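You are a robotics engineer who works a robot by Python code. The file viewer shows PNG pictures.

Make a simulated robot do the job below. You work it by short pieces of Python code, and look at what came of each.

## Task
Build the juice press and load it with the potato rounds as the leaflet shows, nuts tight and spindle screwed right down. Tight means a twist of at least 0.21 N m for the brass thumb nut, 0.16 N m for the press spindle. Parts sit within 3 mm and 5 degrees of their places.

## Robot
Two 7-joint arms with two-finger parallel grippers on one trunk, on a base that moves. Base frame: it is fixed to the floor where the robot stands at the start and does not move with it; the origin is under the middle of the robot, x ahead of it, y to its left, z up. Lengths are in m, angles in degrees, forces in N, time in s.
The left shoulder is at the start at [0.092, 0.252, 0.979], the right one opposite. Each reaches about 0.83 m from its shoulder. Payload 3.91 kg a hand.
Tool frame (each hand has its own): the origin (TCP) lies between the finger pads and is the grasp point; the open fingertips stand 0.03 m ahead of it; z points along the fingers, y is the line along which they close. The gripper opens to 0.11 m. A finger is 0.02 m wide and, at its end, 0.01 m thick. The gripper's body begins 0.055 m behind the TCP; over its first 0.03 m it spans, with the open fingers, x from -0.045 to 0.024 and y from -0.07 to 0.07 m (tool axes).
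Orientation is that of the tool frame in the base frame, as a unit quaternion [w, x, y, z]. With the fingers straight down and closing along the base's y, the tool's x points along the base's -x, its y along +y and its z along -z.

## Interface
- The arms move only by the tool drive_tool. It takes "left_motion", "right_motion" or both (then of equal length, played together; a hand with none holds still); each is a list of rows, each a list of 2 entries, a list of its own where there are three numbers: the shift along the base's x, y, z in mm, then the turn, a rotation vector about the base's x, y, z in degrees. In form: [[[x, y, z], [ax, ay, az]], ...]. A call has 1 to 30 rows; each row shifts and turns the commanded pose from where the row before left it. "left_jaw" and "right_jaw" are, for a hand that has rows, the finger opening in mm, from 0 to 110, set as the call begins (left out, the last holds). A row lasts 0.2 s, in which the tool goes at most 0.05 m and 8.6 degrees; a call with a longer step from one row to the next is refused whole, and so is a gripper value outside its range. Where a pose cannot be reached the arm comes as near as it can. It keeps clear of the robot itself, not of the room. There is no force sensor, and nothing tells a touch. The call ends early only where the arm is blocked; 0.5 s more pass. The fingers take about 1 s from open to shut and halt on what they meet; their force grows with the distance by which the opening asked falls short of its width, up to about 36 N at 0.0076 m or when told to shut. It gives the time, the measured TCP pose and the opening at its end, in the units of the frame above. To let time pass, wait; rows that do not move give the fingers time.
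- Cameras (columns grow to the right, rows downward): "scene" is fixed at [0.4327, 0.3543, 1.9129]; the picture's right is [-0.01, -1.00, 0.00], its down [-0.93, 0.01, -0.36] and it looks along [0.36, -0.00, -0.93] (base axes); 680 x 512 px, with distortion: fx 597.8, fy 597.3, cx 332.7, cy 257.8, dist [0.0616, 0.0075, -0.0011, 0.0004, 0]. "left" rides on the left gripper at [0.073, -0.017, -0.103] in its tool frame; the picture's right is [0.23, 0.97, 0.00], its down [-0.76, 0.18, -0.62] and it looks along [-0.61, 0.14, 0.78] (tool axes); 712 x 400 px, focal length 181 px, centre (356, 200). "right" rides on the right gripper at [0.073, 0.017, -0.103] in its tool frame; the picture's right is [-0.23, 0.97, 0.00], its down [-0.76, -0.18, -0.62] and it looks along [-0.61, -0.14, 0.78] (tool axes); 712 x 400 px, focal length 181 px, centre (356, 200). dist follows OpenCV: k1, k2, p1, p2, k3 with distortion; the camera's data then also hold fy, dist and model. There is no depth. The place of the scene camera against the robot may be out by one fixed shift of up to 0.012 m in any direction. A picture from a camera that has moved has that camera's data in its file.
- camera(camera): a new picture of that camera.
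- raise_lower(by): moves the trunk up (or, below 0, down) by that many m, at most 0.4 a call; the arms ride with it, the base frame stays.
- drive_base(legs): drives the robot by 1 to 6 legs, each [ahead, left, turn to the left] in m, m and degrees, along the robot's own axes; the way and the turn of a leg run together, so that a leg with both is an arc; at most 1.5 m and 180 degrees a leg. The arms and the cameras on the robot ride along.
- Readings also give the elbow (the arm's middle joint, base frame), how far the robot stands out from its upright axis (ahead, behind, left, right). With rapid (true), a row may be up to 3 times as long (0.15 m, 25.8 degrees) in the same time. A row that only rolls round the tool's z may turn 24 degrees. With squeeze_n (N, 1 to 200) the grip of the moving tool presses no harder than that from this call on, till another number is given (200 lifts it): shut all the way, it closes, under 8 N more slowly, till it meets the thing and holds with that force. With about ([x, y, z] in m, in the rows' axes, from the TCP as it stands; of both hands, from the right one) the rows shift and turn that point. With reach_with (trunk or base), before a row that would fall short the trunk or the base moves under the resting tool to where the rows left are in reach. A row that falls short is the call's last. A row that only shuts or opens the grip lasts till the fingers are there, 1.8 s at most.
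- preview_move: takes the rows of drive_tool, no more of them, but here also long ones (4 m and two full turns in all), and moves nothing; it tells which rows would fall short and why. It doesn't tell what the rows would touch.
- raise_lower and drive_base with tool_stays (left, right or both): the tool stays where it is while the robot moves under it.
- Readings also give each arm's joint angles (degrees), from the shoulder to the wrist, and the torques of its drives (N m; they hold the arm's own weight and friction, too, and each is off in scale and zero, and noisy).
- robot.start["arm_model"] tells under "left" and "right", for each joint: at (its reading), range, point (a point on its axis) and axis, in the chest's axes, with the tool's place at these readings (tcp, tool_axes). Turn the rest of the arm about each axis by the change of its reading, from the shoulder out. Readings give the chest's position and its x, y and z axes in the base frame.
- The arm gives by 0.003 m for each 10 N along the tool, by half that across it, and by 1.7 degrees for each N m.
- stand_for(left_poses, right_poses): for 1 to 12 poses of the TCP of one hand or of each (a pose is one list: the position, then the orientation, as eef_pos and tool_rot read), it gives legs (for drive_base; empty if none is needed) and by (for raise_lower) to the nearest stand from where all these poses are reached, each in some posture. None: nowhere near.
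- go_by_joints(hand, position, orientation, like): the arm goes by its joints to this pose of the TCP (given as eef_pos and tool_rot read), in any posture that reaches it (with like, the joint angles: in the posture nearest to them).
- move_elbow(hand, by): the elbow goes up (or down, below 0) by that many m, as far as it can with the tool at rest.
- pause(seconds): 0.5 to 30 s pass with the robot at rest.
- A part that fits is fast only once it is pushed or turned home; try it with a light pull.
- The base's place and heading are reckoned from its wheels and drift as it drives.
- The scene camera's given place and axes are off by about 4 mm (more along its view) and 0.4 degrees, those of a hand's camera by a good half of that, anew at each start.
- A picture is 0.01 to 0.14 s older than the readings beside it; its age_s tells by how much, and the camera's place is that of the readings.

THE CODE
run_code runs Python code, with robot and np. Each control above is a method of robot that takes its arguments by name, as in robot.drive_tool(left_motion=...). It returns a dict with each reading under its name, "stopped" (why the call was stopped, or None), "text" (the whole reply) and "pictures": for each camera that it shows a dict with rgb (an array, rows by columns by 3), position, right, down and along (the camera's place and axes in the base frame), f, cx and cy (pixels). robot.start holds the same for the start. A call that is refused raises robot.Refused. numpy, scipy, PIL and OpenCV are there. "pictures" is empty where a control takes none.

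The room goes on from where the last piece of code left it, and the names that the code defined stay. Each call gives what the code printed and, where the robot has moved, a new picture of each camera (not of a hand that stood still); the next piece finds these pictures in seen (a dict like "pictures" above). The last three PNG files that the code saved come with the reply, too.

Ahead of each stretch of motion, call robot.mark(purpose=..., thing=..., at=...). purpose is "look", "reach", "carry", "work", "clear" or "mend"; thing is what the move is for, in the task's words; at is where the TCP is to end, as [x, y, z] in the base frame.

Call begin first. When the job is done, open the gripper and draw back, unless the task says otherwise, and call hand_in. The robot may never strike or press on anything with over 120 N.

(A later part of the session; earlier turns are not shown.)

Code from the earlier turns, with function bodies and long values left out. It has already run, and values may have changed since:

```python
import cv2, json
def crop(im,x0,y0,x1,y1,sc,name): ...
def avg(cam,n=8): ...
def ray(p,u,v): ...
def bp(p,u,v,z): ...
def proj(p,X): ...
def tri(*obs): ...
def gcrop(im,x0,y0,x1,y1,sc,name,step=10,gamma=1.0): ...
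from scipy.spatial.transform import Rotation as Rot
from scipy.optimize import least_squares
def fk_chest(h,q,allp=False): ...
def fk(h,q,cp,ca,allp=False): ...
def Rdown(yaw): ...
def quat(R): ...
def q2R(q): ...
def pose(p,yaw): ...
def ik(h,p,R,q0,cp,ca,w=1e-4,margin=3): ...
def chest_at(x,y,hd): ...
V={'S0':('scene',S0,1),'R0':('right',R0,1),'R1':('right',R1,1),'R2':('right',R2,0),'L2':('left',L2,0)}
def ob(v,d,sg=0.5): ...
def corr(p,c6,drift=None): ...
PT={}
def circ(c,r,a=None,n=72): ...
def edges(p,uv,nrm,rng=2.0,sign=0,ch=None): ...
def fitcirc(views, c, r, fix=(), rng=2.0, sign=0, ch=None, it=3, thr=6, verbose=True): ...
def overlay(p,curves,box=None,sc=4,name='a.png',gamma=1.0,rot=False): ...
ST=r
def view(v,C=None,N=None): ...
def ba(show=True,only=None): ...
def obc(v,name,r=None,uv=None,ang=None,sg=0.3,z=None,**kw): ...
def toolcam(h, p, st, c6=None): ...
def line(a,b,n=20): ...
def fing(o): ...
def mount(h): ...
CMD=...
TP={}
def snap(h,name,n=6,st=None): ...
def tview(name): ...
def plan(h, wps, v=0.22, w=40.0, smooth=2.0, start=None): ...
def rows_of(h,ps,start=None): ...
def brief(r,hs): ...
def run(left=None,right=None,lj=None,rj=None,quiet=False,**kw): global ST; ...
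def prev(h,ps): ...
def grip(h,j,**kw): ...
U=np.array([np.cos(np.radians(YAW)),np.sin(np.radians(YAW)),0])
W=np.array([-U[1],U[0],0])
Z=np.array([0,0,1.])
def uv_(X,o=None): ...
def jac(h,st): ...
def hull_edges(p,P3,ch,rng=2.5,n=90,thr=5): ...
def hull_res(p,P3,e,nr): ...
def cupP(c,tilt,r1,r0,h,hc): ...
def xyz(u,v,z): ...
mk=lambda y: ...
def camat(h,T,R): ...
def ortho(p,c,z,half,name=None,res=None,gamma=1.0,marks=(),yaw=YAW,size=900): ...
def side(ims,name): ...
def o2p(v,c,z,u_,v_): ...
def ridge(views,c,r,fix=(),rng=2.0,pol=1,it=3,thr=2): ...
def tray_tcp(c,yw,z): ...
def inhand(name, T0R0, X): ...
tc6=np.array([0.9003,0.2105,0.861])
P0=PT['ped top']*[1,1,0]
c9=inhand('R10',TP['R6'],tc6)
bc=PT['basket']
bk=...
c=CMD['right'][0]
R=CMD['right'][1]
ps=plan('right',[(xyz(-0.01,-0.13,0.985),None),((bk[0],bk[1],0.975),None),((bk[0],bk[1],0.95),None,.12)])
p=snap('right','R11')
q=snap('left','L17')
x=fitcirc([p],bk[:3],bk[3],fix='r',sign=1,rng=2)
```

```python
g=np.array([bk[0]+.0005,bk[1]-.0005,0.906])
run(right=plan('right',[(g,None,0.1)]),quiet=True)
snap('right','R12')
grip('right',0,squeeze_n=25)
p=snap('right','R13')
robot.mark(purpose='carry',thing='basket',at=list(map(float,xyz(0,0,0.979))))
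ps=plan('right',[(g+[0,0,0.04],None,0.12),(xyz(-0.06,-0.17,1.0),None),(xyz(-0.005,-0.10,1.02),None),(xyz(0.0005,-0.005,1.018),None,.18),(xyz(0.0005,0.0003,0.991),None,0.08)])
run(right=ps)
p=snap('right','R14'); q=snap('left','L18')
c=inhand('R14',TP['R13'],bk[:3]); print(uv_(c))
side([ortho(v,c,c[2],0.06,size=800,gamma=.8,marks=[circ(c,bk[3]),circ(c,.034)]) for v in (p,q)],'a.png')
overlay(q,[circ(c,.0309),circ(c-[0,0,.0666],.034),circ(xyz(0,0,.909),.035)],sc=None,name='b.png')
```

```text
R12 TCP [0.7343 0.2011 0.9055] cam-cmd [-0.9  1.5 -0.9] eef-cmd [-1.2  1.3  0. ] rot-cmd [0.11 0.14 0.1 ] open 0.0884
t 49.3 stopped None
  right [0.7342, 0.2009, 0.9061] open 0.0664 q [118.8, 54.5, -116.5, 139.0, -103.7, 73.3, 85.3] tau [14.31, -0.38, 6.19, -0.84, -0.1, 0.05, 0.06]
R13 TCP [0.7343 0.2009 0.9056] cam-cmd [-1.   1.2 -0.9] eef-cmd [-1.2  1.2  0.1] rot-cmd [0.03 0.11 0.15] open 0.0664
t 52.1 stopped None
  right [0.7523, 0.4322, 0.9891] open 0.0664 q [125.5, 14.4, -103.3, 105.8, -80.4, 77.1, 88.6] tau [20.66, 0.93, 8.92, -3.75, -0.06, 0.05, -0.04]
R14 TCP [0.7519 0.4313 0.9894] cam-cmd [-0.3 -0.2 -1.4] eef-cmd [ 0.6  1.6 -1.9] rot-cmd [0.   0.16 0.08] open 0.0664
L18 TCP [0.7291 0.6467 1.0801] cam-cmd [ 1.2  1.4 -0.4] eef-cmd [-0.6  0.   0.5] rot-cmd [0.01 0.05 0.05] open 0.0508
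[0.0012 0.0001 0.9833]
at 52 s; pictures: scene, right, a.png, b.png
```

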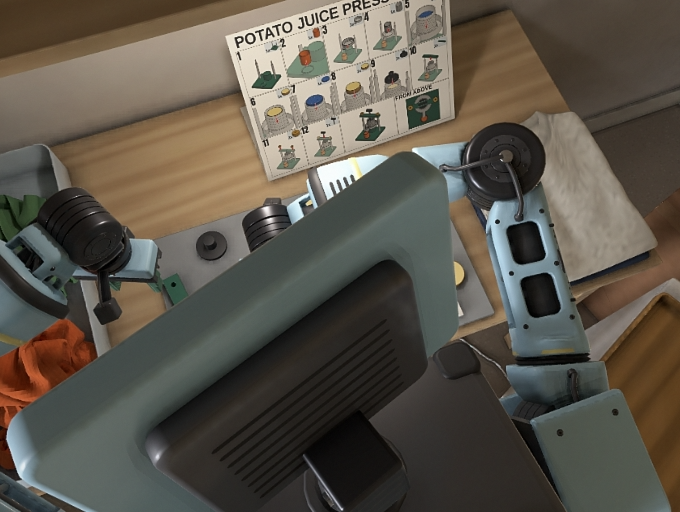

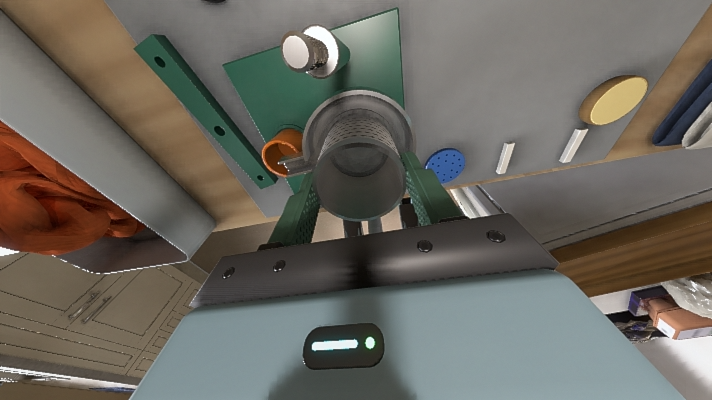

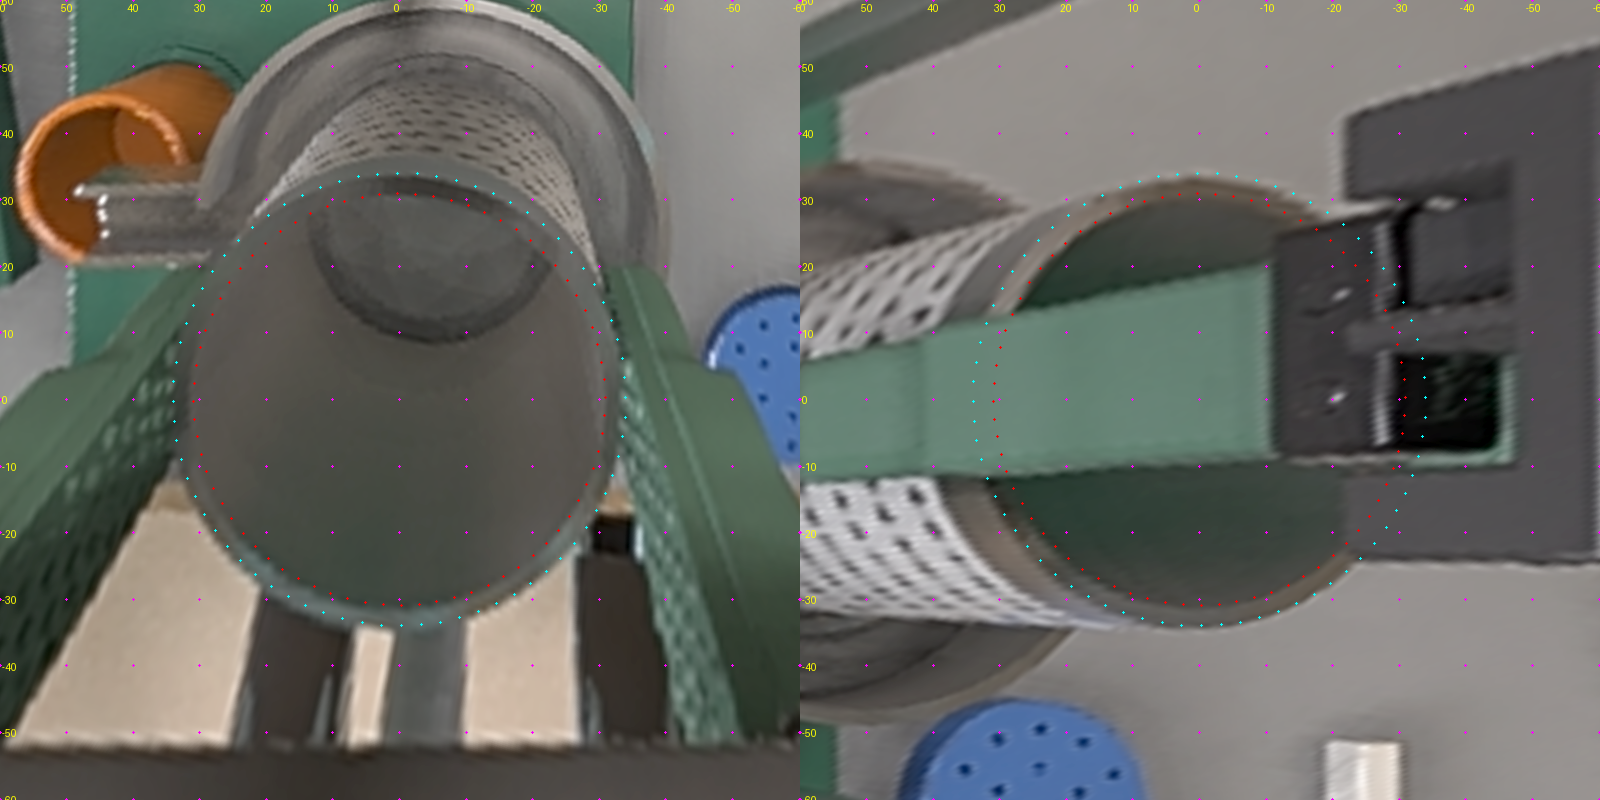

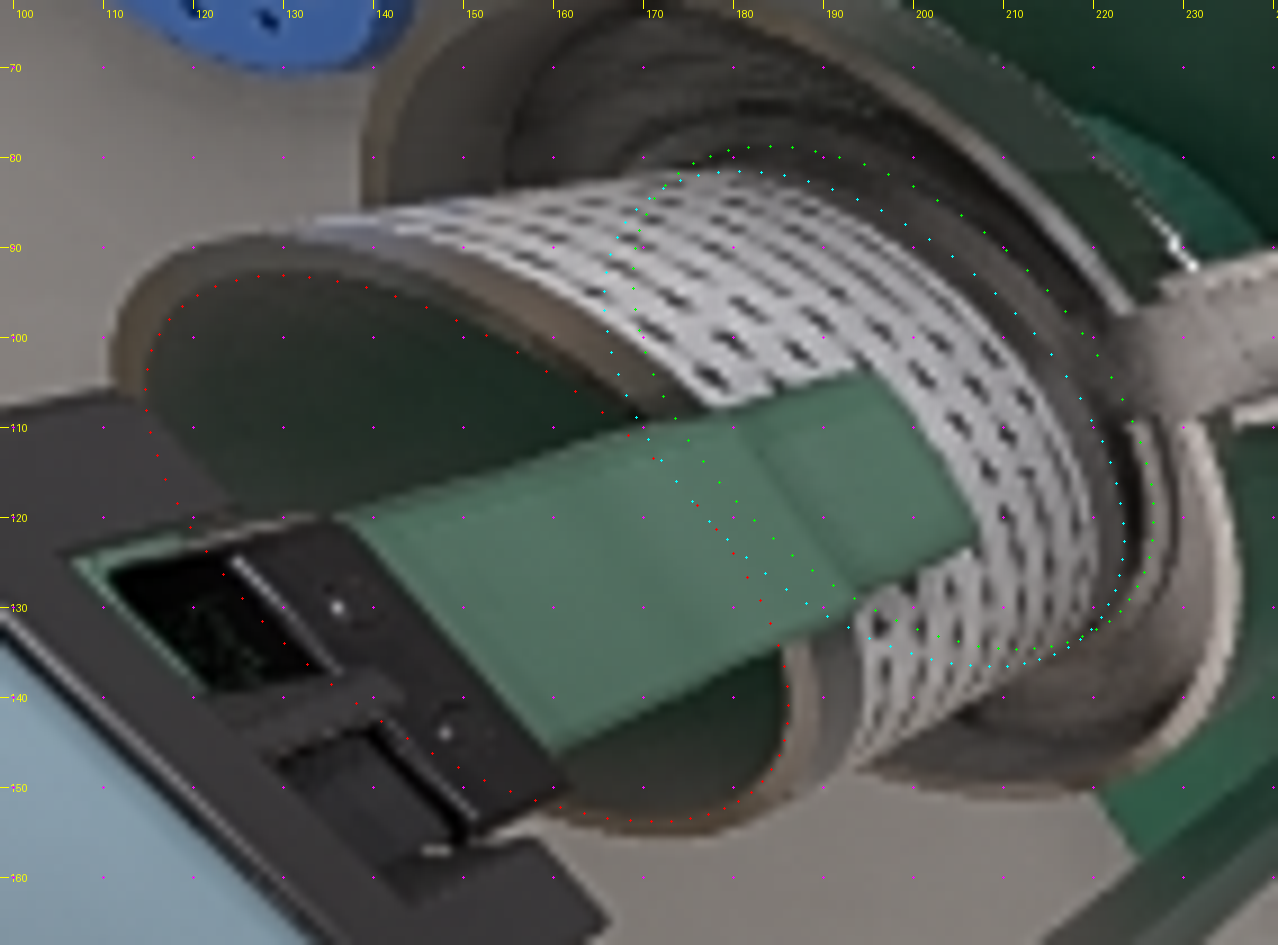

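```python
for n in('hole1','holeM','hole2'): obc('R14',n,sign=1)
obc('R14','potato',sign=-1)
c1=obc('R14','postF top',r=.0035,uv=(296,52),sign=-1,rng=4,sg=0.7)
c2=obc('R14','postF sh',r=.0076,uv=(320.5,52),sign=-1,rng=3,sg=0.7,ang=np.arange(-190,10,5.))
overlay(view('R14'),[c1,c2],sc=None,name='c.png')
obc('R11','potato',sign=-1)
ba(only=['ped top','postF top','postF sh','postN top','postN sh'])
p=view('R14'); q=view('L17')
x=fitcirc([(p,np.arange(-70,110,3.))],xyz(0,0,.926),.0545,fix='r',rng=1.5); print('tray rim R',uv_(x[:3]))
x=fitcirc([q],xyz(0,0,.926),.0545,fix='r',rng=1.5); print('tray rim L',uv_(x[:3]))
x=fitcirc([(p,np.arange(-70,110,3.)),q],xyz(0,0,.926),.0545,rng=1.5); print('tray rim',uv_(x[:3]))
c=inhand('R14',TP['R13'],bk[:3])
y=fitcirc([(p,np.arange(130,270,3.)),(view('L18'),np.r_[np.arange(-40,70,3.),np.arange(150,260,3.)])],c,.0337,rng=1.5); print('basket',uv_(y[:3]))
side([ortho(v,x,0.909,0.06,size=800,gamma=.8,marks=[circ([*x[:2],.909],.035),circ([*x[:2],.909],.038)]) for v in (p,q)],'a.png')
```

```text
R14 hole1 [0.6611 0.5751 0.8494 0.0046] n 72 med res 0.11
R14 holeM [0.7295 0.6123 0.8495 0.0064] n 72 med res 0.1
R14 hole2 [0.798  0.6493 0.8495 0.0047] n 72 med res 0.1
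R14 potato [0.817  0.1257 0.8485 0.0252] n 72 med res 0.1
R14 postF top [0.8259 0.4561 1.0347 0.0031] n 72 med res 0.12
R14 postF sh [0.826  0.4557 1.004  0.0074] n 40 med res 0.11
R11 potato [0.8166 0.1249 0.8485 0.0253] n 72 med res 0.1
ped top [0.7514 0.4301 0.9033] [0.4 0.4 1.4]
postF sh [0.8251 0.4557 1.0043] [0.4 0.5 1.4]
postF top [0.8251 0.4561 1.0347] [0.4 0.5 1.5]
postN sh [0.6784 0.4041 1.0043] [0.5 0.5 1.4]
postN top [0.6777 0.4041 1.0353] [0.5 0.6 1.4]
scene [-0.4  3.7  1.6 -0.8 -2.4 -6.8]
left [-2.   1.4 -0.8 -0.2  0.2  0.2]
right [-3.  -2.5  1.1 -1.7 -0.7 -0.1]
drift [ 6.3 -0.4  5. ]
L15 [ 0.2 -0.3 -0.1 -0.1 -0.1 -0.1]
R9 [ 0.4 -0.1  0.3 -0.  -0.1 -0.5]
R11 [ 0.3 -0.2 -0.3 -0.2 -0.3 -0.1]
R14 [ 0.8  1.  -0.3  0.1  0.4  0.6]
rms 0.4056496458155559
[0.7513 0.4305 0.9271 0.0545] n 56 med res 0.11
tray rim R [0.0001 0.0005 0.9271]
[0.7498 0.4325 0.9276 0.0545] n 64 med res 0.1
tray rim L [-0.0006  0.0028  0.9276]
[0.7507 0.4305 0.9251 0.055 ] n 122 med res 0.1
tray rim [-0.0005  0.0007  0.9251]
[0.7516 0.4311 0.9836 0.0339] n 110 med res 0.15
basket [0.0005 0.0009 0.9836]
at 52 s; pictures: c.png, a.png
```

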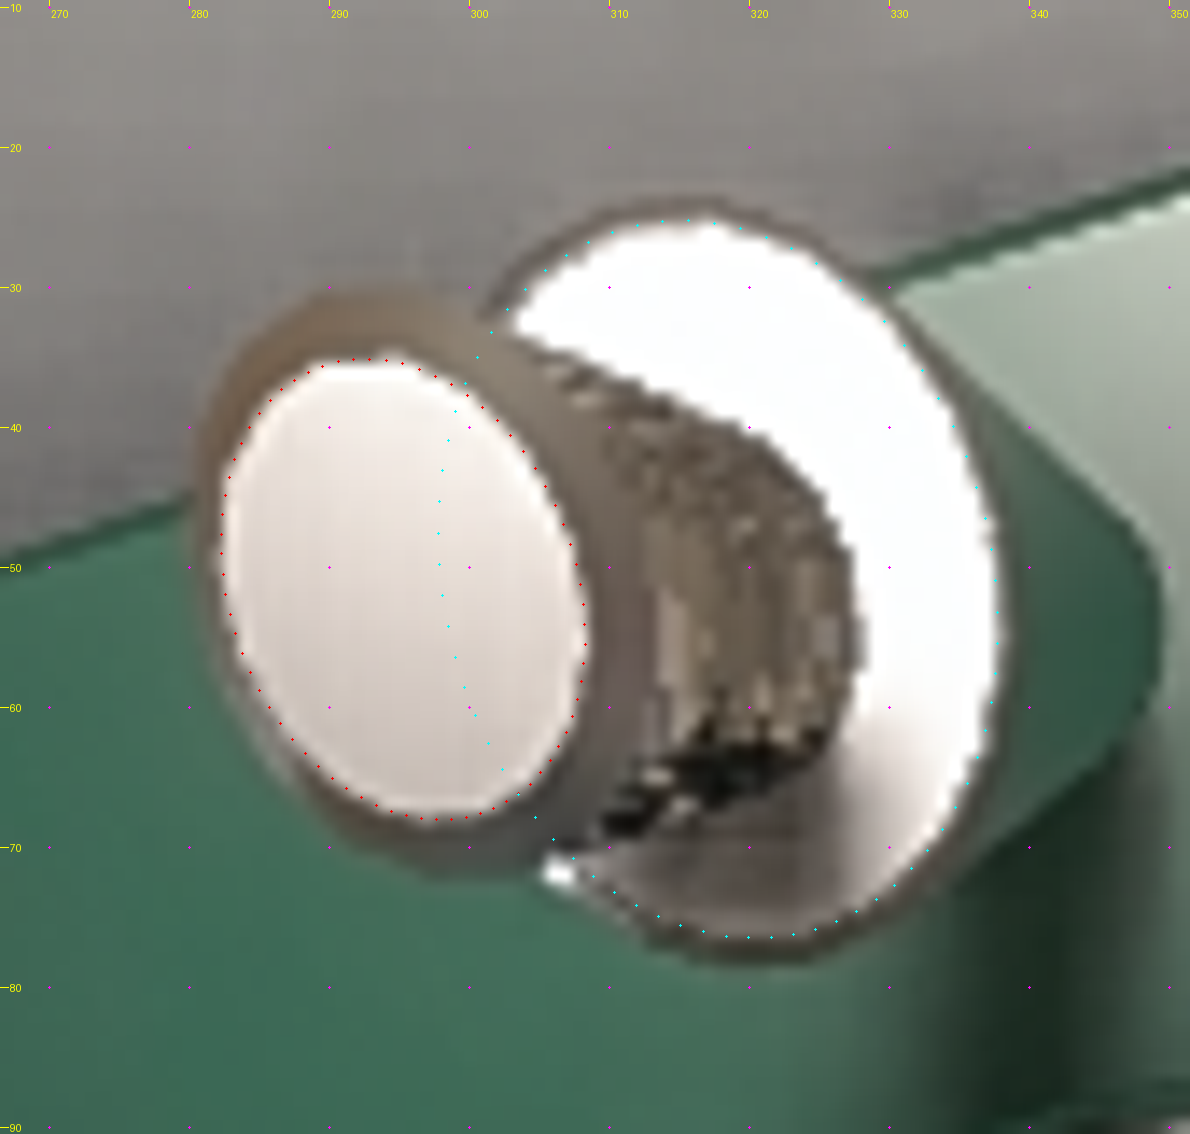

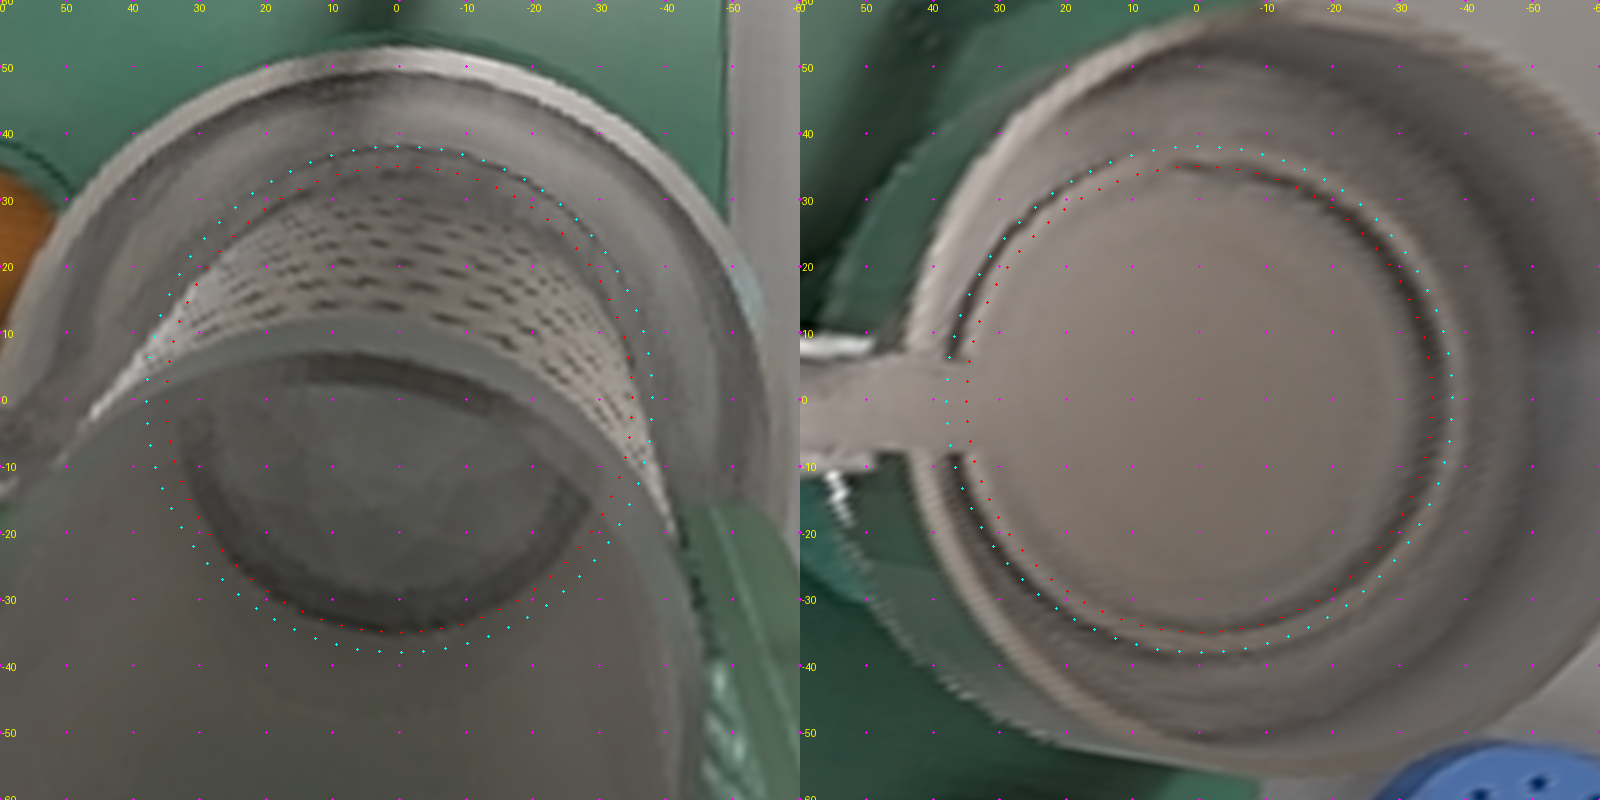

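```python
c=CMD['right'][0]
run(right=plan('right',[(c-0.0009*U-0.0002*W-0.004*Z,None,0.025),(c-0.0009*U-0.0002*W-0.012*Z,None,0.025)]))
p=snap('right','R15'); q=snap('left','L19')
c=inhand('R15',TP['R13'],bk[:3])
y=fitcirc([(p,np.arange(130,270,3.)),(q,np.r_[np.arange(-40,70,3.),np.arange(150,260,3.)])],c,.0337,rng=1.5); print('basket',uv_(y[:3]))
overlay(q,[circ(y[:3],.0337),circ(y[:3]-[0,0,.0666],.034),circ(xyz(-.0005,.0007,.911),.0352)],sc=None,name='b.png')
```

```text
t 53.3 stopped None
  right [0.75, 0.4298, 0.9789] open 0.0664 q [124.6, 14.2, -104.1, 106.1, -81.6, 76.3, 89.1] tau [18.41, 0.86, 7.11, -3.59, -0.42, -0.1, -0.03]
R15 TCP [0.7496 0.4304 0.9786] cam-cmd [-1.7  0.9 -0.8] eef-cmd [-0.9 -0.3 -0.1] rot-cmd [0.04 0.09 0.12] open 0.0664
L19 TCP [0.7289 0.6466 1.0803] cam-cmd [ 1.   1.3 -0.2] eef-cmd [-0.7  0.   0.7] rot-cmd [0.01 0.05 0.06] open 0.0508
[0.7501 0.4304 0.9733 0.0339] n 109 med res 0.11
basket [-0.0011  0.0008  0.9733]
at 53 s; pictures: scene, right, b.png
```

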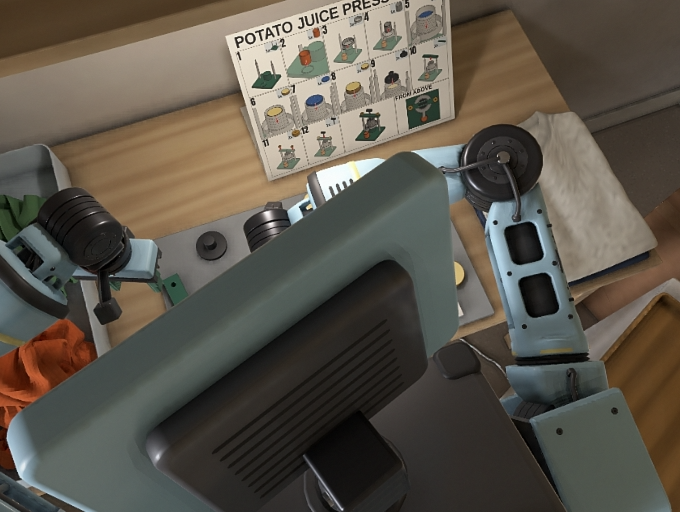

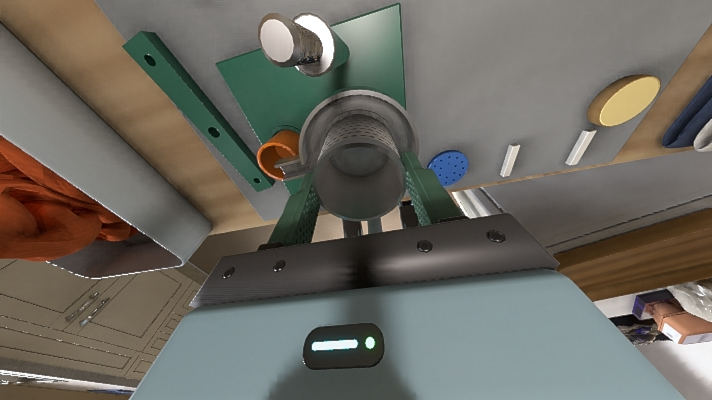

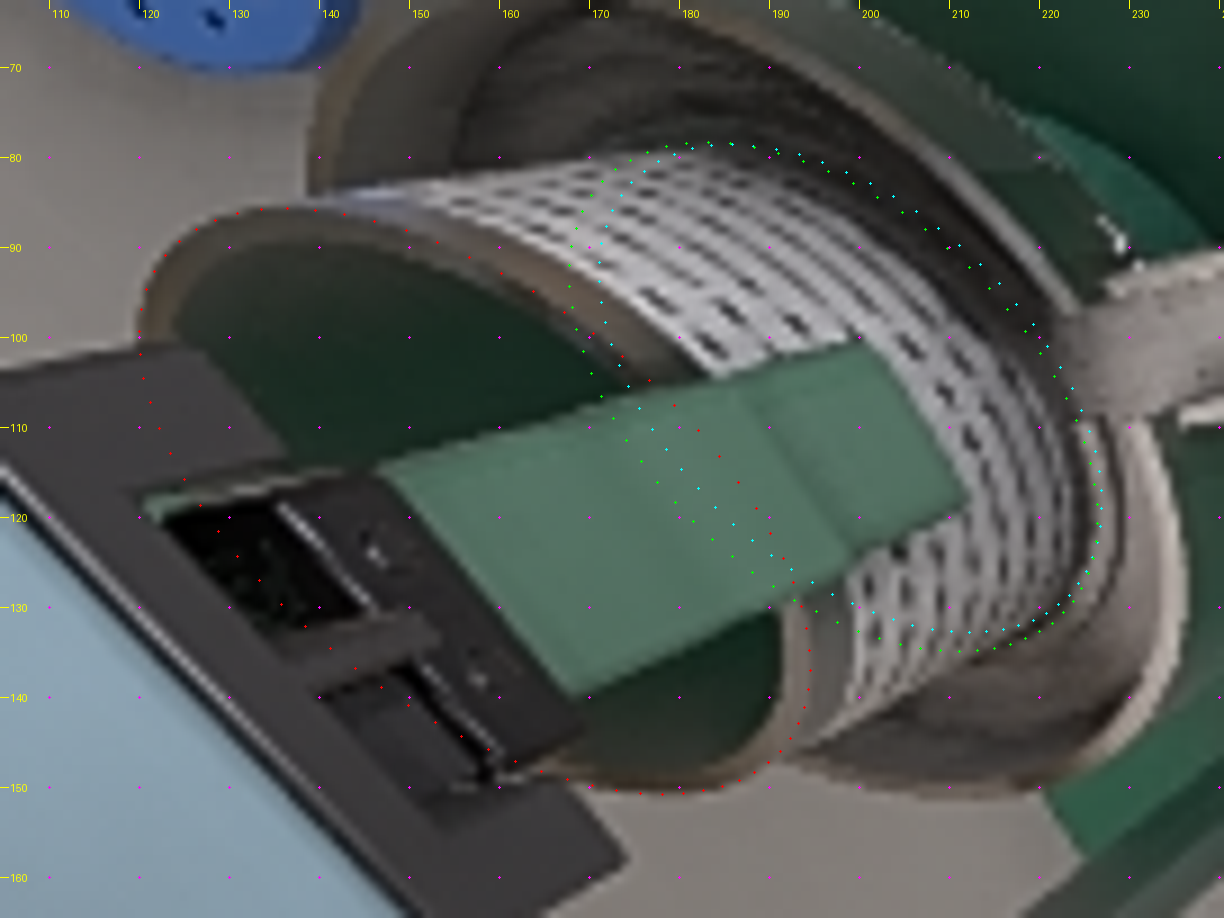

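```python
def cylP(x,ch_=0.0008): # x: cx,cy,z0,z1,r
    return np.vstack([circ([x[0],x[1],x[2]],x[4]-ch_),circ([x[0],x[1],x[2]+ch_],x[4]),circ([x[0],x[1],x[3]-ch_],x[4]),circ([x[0],x[1],x[3]],x[4]-ch_)])
def fithull(vs,x,mk,ch,fix=(),prior=None,rng=2.5,thr=5):
    x=np.array(x,float); fr=[i for i in range(len(x)) if i not in fix]
    for it in range(3):
        E=[hull_edges(p,mk(x),ch,rng=rng if it==0 else 1.5,thr=thr) for p in vs]
        def f(y):
            z=x.copy(); z[fr]=y
            return np.r_[np.concatenate([hull_res(p,mk(z),*e) for p,e in zip(vs,E)]),prior(z) if prior else []]
        o=least_squares(f,x[fr],loss='cauchy',f_scale=.3,x_scale=.001); x[fr]=o.x
    print(x,[len(e[0]) for e in E],np.median(abs(o.fun)).round(2)); return x
BL=[-1,0,1.]
d2=fithull([view(v) for v in('R11','L8','S0','R3','R0')][:4],[0.7057,0.2903,0.833,0.841,0.029],cylP,BL)
d1=fithull([view(v) for v in('R4','S0','R3','L2','L6')],[0.9935,0.2700,0.833,0.841,0.029],cylP,BL)
YE=[.7,.3,-1.]
p2=fithull([view(v) for v in('R4','R11','R9','R14','S0','L12')],[*PT['potato'][:2],0.833,0.8485,0.026],cylP,YE)
p1=fithull([view(v) for v in('L3','L2','R3','S0','L12')],[*PT['pot1'][:2],0.833,0.8485,0.026],cylP,YE)
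overlay(view('R11'),[cylP(d2)],sc=None,name='a.png');overlay(view('R9'),[cylP(p2)],sc=None,name='b.png');overlay(view('L8'),[cylP(d2)],sc=None,name='c.png')
```

```text
[0.7064 0.2908 0.8345 0.8427 0.0292] [70, 78, 90, 90] 0.11
[0.9945 0.2702 0.8335 0.8427 0.0286] [81, 90, 90, 90, 86] 0.11
[0.8168 0.1254 0.8334 0.8489 0.0259] [87, 87, 90, 90, 66, 78] 0.11
[0.9684 0.3815 0.8336 0.8489 0.0256] [89, 78, 90, 73, 82] 0.19
at 53 s; pictures: a.png, b.png, c.png
```

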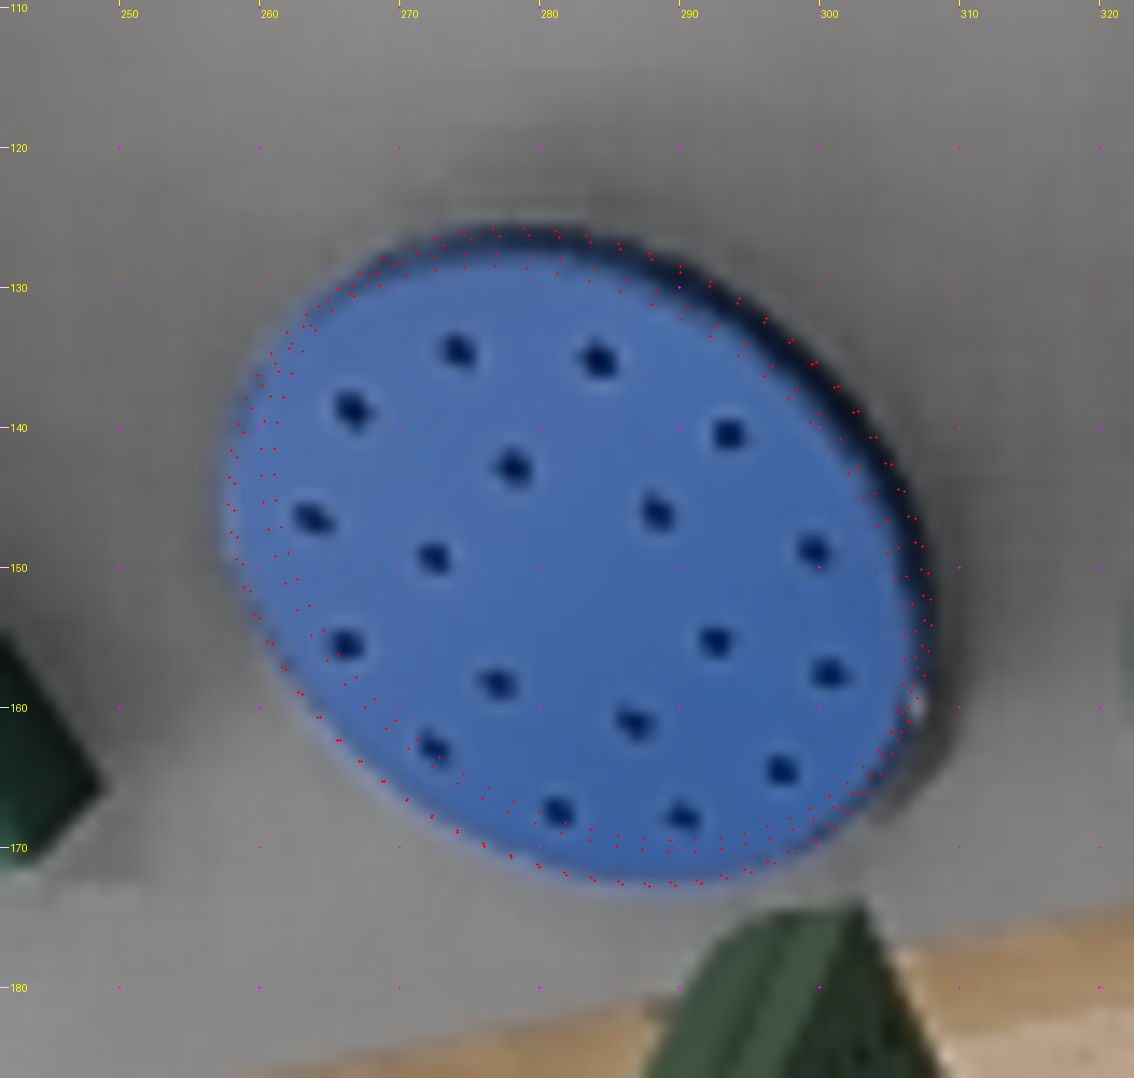

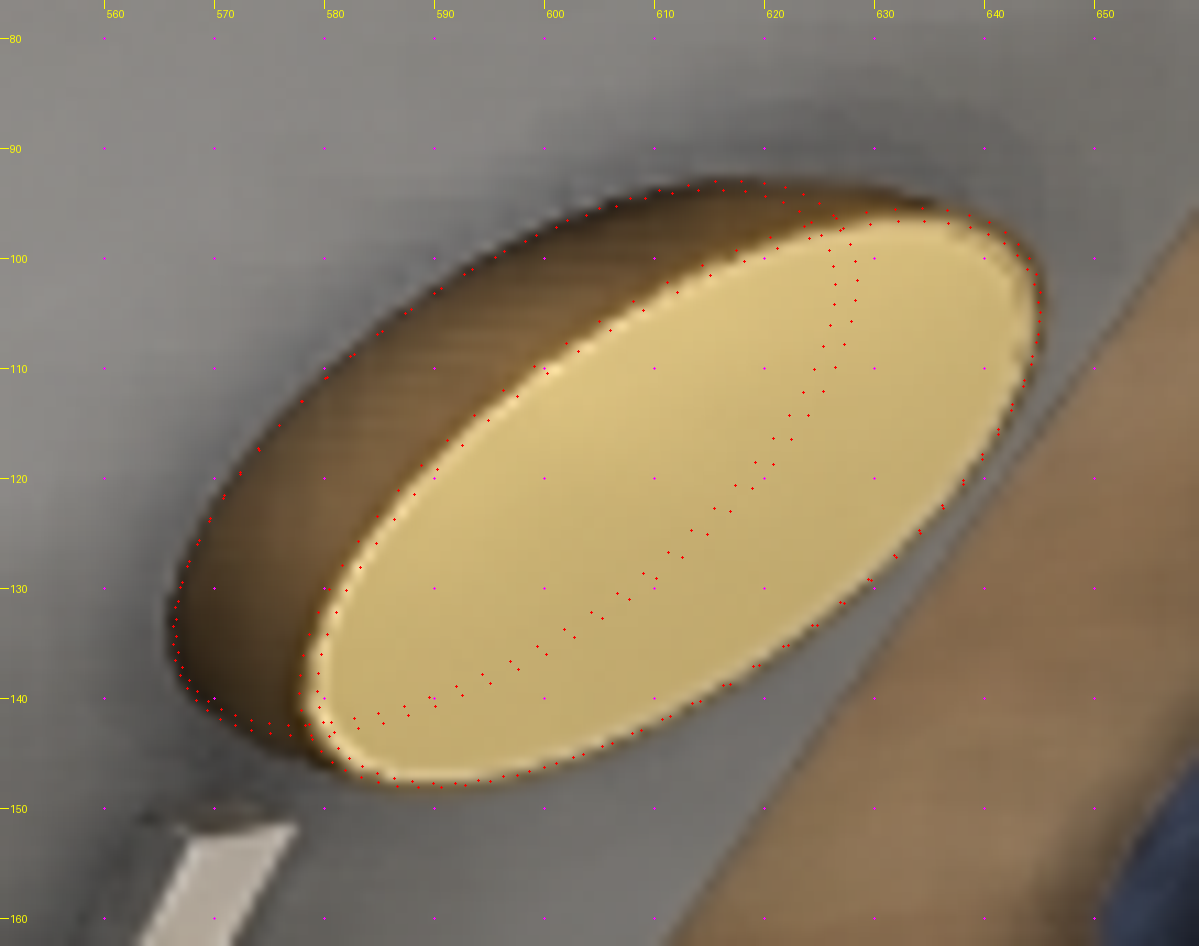

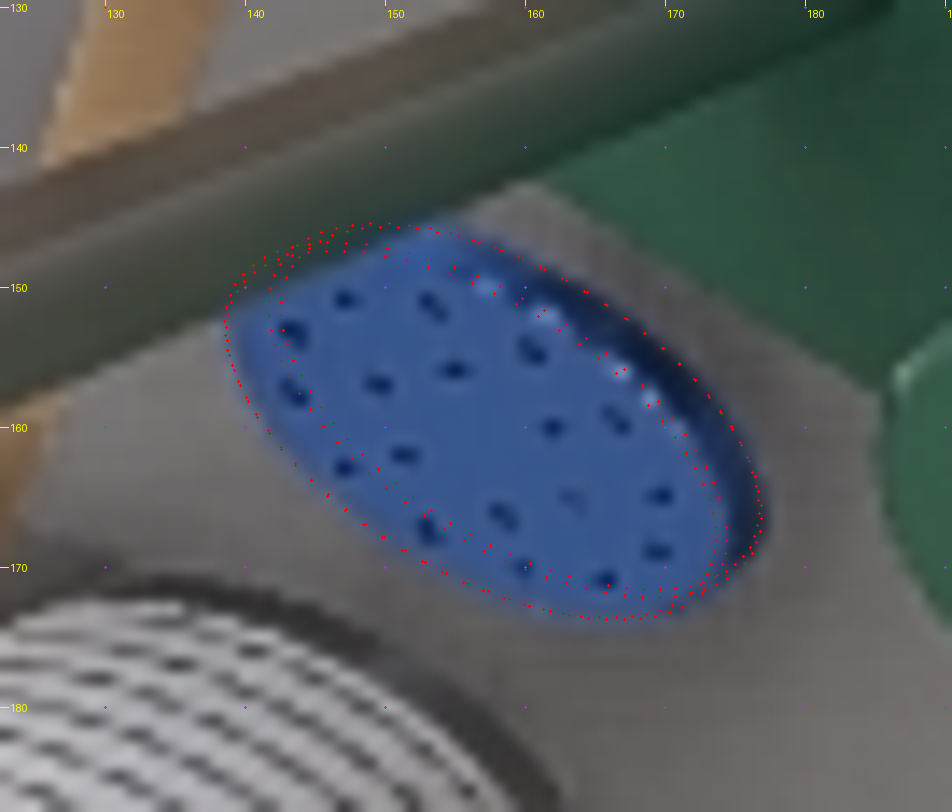

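```python
robot.mark(purpose='clear',thing='basket',at=list(map(float,xyz(0,0,1.02))))
c=CMD['right'][0]
grip('right',78,quiet=True)
robot.mark(purpose='reach',thing='blue drain disc',at=[0.7064,0.2908,0.8672])
g=np.array([d2[0]+.0006,d2[1]-.0003,0.8677])
ps=plan('right',[(c+[0,0,0.048],None,0.15),(xyz(-0.03,-0.10,1.025),None),((g[0],g[1]-0.004,0.98),None),((g[0],g[1],0.90),None),((g[0],g[1],0.882),None,0.08)])
run(right=ps,rj=76)
p=snap('right','R16'); q=snap('left','L20')
x=fithull([p],d2,cylP,BL,fix=(2,3)); print(x[:2]-TP['R16'][0][:2])
bk2=fitcirc([q],xyz(-.001,.0008,.9733),.0308,fix='z',sign=1,rng=1.5); print(uv_(bk2[:3]))
overlay(p,[cylP(x)],sc=None); ortho(q,P0,.9733,.06,'b.png',marks=[circ(bk2[:3],bk2[3])],gamma=.8)
```

```text
t 56.6 stopped None
  right [0.7061, 0.2916, 0.8809] open 0.0757 q [117.0, 32.5, -117.1, 131.8, -104.1, 69.2, 100.7] tau [17.2, 0.51, 6.7, -0.72, 0.02, 0.04, 0.02]
R16 TCP [0.7057 0.2917 0.8809] cam-cmd [-1.6  1.3 -1. ] eef-cmd [-0.9  1.1 -1.1] rot-cmd [0.19 0.08 0.12] open 0.0757
L20 TCP [0.7289 0.6467 1.0799] cam-cmd [ 1.   1.4 -0.6] eef-cmd [-0.8  0.   0.3] rot-cmd [0.01 0.06 0.05] open 0.0508
[0.7059 0.291  0.8345 0.8427 0.029 ] [89] 0.2
[ 0.0001 -0.0007]
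[0.7501 0.4306 0.9733 0.0308] n 72 med res 0.08
[-0.001   0.0009  0.9733]
at 57 s; pictures: scene, right, a.png, b.png
```

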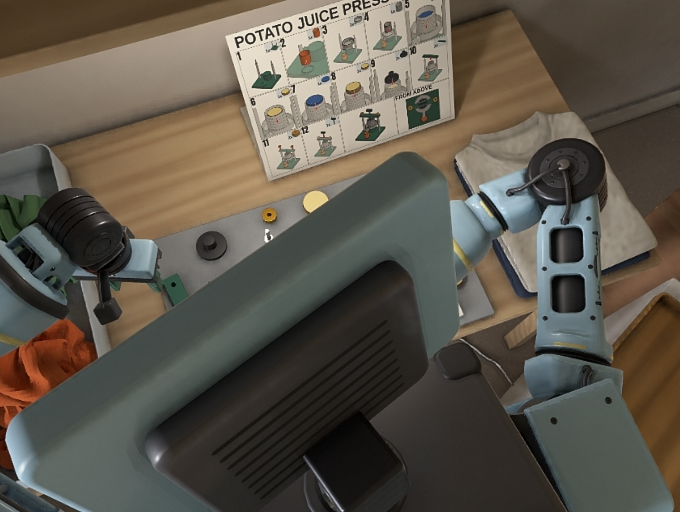

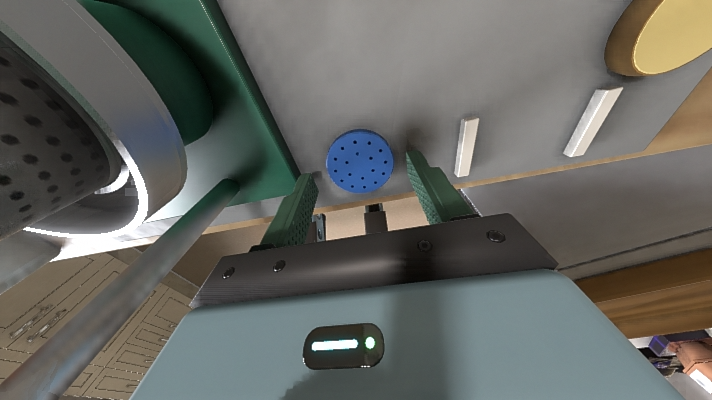

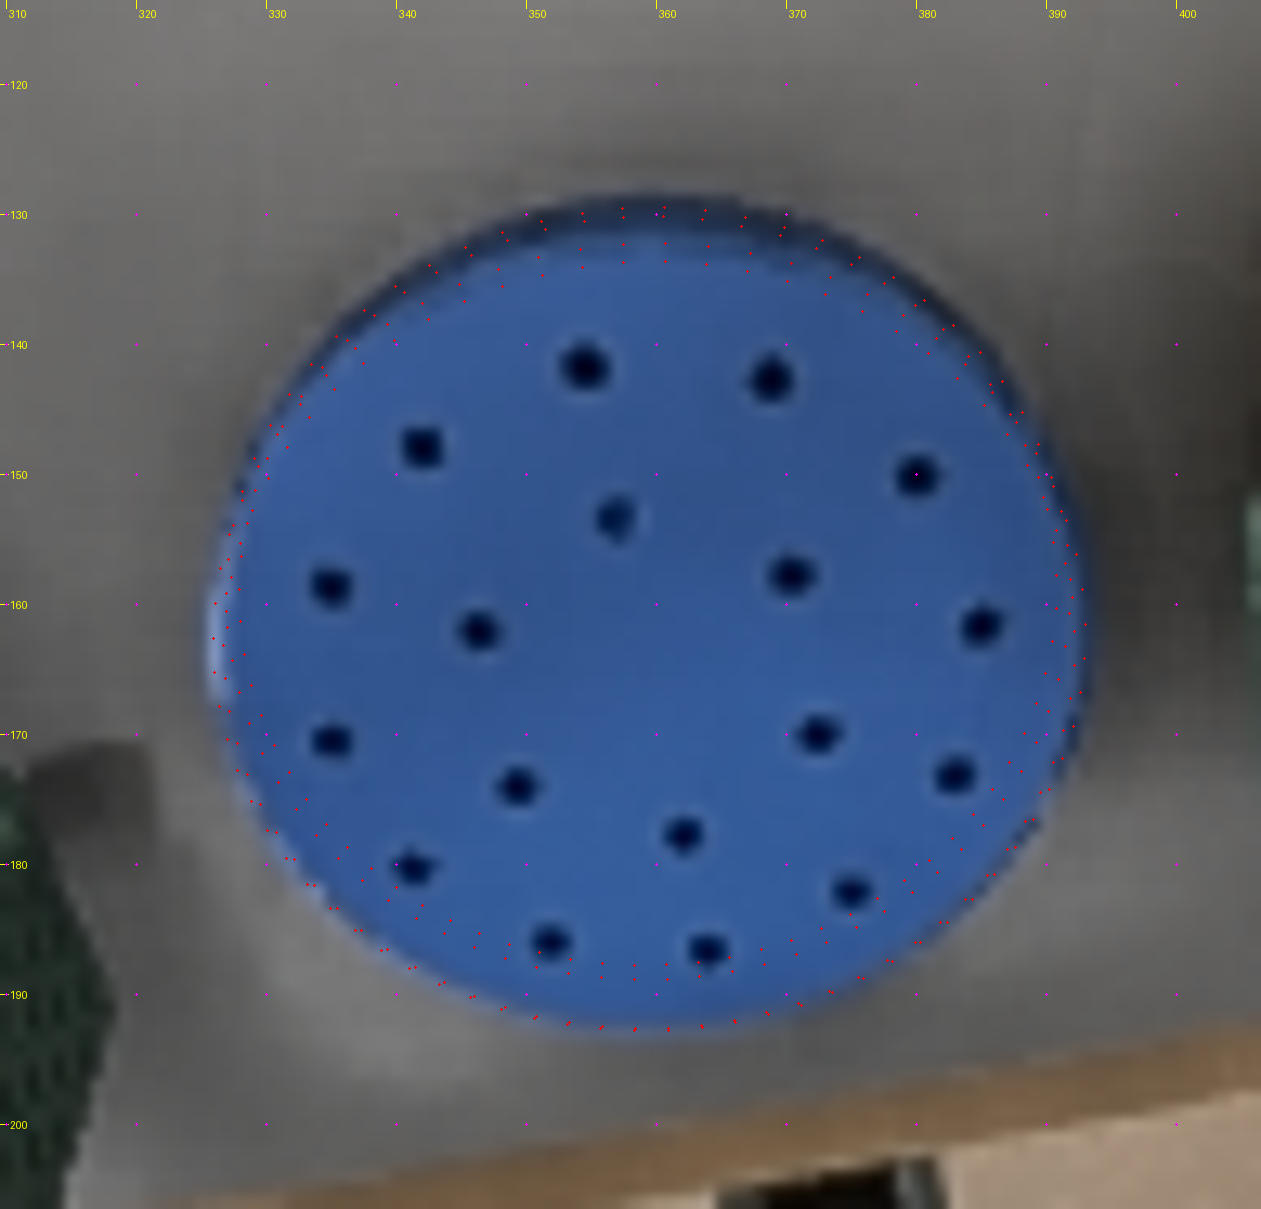

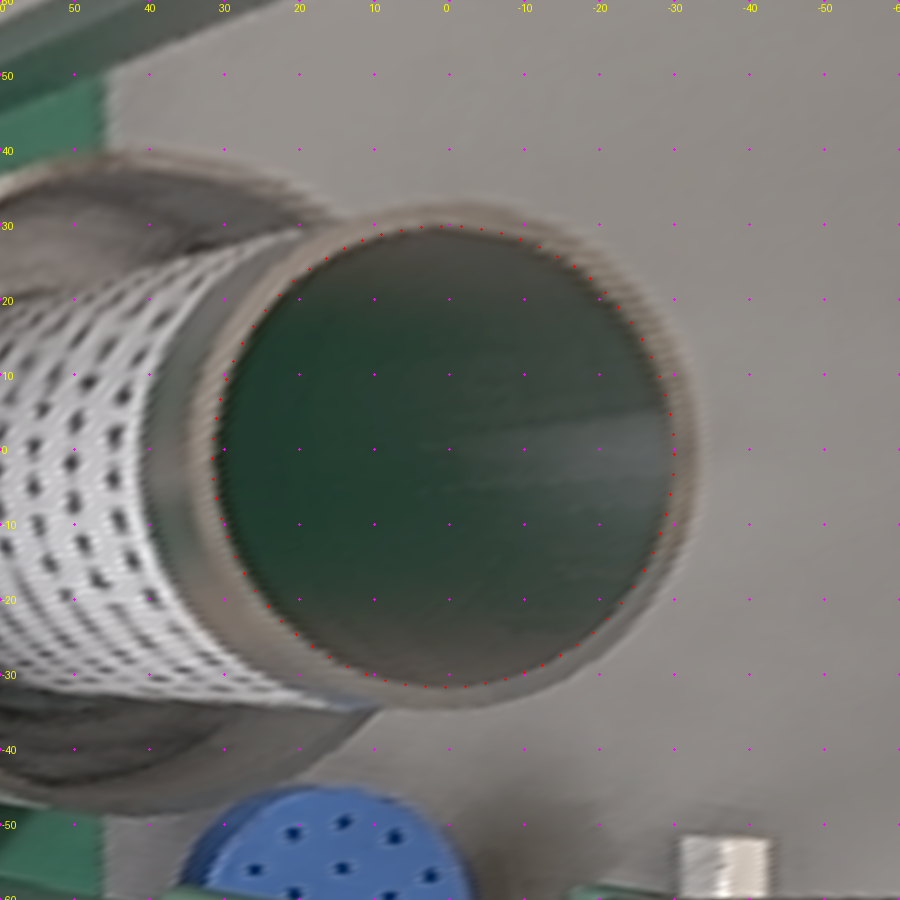

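```python
def holes(p,c,r=.027):
    im=p['rgb'].astype(float); b=im[...,2]+im[...,1]
    m=np.zeros(b.shape,np.uint8); cv2.fillPoly(m,[np.round(proj(p,circ(c,r))).astype(np.int32)],1)
    bg=cv2.medianBlur((b/2).astype(np.uint8),11).astype(float)*2; d=np.clip(1-b/np.maximum(bg,1),0,1)*m
    blue=cv2.medianBlur(((im[...,2]-im[...,0])>20).astype(np.uint8),9)
    n,lab,st,_=cv2.connectedComponentsWithStats(((d>0.22)&(blue>0)).astype(np.uint8)); out=[]
    for i in range(1,n):
        if 2<=st[i,4]<=30:
            k=cv2.dilate((lab==i).astype(np.uint8),np.ones((3,3)))>0; w=np.clip(d-0.05,0,1)*k; yy,xx=np.nonzero(k); out.append([(xx*w[k]).sum()/w.sum(),(yy*w[k]).sum()/w.sum()])
    return np.array(out)
def discpose(vs,c,rr=None,fixz=False,tilt=False):
    H=[holes(p,c) for p in vs]; W_=np.array([bp(vs[0],*h,c[2]) for h in H[0]]); d=W_-c; rad=np.hypot(d[:,0],d[:,1]); an=np.arctan2(d[:,1],d[:,0])
    a0=np.angle(np.exp(12j*an[rad>.017]).sum())/12; a1=np.angle(np.exp(6j*an[rad<=.017]).sum())/6
    x=np.r_[c,a0,a1,rr or (.0218,.012),0,0]; fr=[0,1,3,4]+([] if fixz else [2])+([] if rr else [5,6])+([7,8] if tilt else [])
    def mk(x): return np.vstack([circ([0,0,0],x[5],np.degrees(x[3])+np.arange(12)*30),circ([0,0,0],x[6],np.degrees(x[4])+np.arange(6)*60)])@Rot.from_rotvec([x[7],x[8],0]).as_matrix().T+x[:3]
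    def f(y):
        z=x.copy(); z[fr]=y; out=[]
        for p,h in zip(vs,H):
            uv=proj(p,mk(z)); k=np.linalg.norm(h[:,None]-uv[None],axis=-1).argmin(1); out.append((uv[k]-h).ravel())
        return np.concatenate(out)
    o=least_squares(f,x[fr],loss='cauchy',f_scale=.3,x_scale=np.array([.001]*3+[.05]*2+[.001]*2+[.05]*2)[fr]); x[fr]=o.x
    print('disc',x[:3],x[5:7],'tilt',np.degrees(x[7:]).round(1),[len(h) for h in H],np.median(abs(o.fun)).round(2)); return x
x=discpose([view('R16'),view('R11'),view('R14'),view('S0')],np.array([0.706,0.291,0.8425])); RR=tuple(x[5:7])
g=np.array([g[0]+.0002,g[1]-.0005,0.8682])
run(right=plan('right',[(g,None,0.05)]),quiet=True)
grip('right',0,squeeze_n=14)
p=snap('right','R17'); x=discpose([p],np.array([0.706,0.291,0.8425]),RR,tilt=True); T,R=TP['R17']; dT=R.T@(x[:3]-T); print('in tool',dT)
overlay(tview('R17'),fing(ST['right_opening']+.001),box=[290,110,430,230],sc=9)
```

```text
disc [0.7063 0.2908 0.8427] [0.022 0.012] tilt [0. 0.] [18, 18, 14, 14] 0.09
t 59.1 stopped None
  right [0.7064, 0.2903, 0.8668] open 0.0567 q [115.1, 32.3, -118.0, 130.8, -106.4, 68.5, 100.8] tau [16.48, 0.38, 6.46, -0.82, -0.1, -0.05, 0.02]
R17 TCP [0.7064 0.2906 0.8664] cam-cmd [-0.9  0.9 -2.1] eef-cmd [-0.8  0.3 -1.4] rot-cmd [0.12 0.15 0.05] open 0.0567
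disc [0.7064 0.2905 0.8426] [0.022 0.012] tilt [0.1 0. ] [18] 0.04
in tool [0.0001 0.0002 0.0238]
at 59 s; pictures: scene, right, a.png
```

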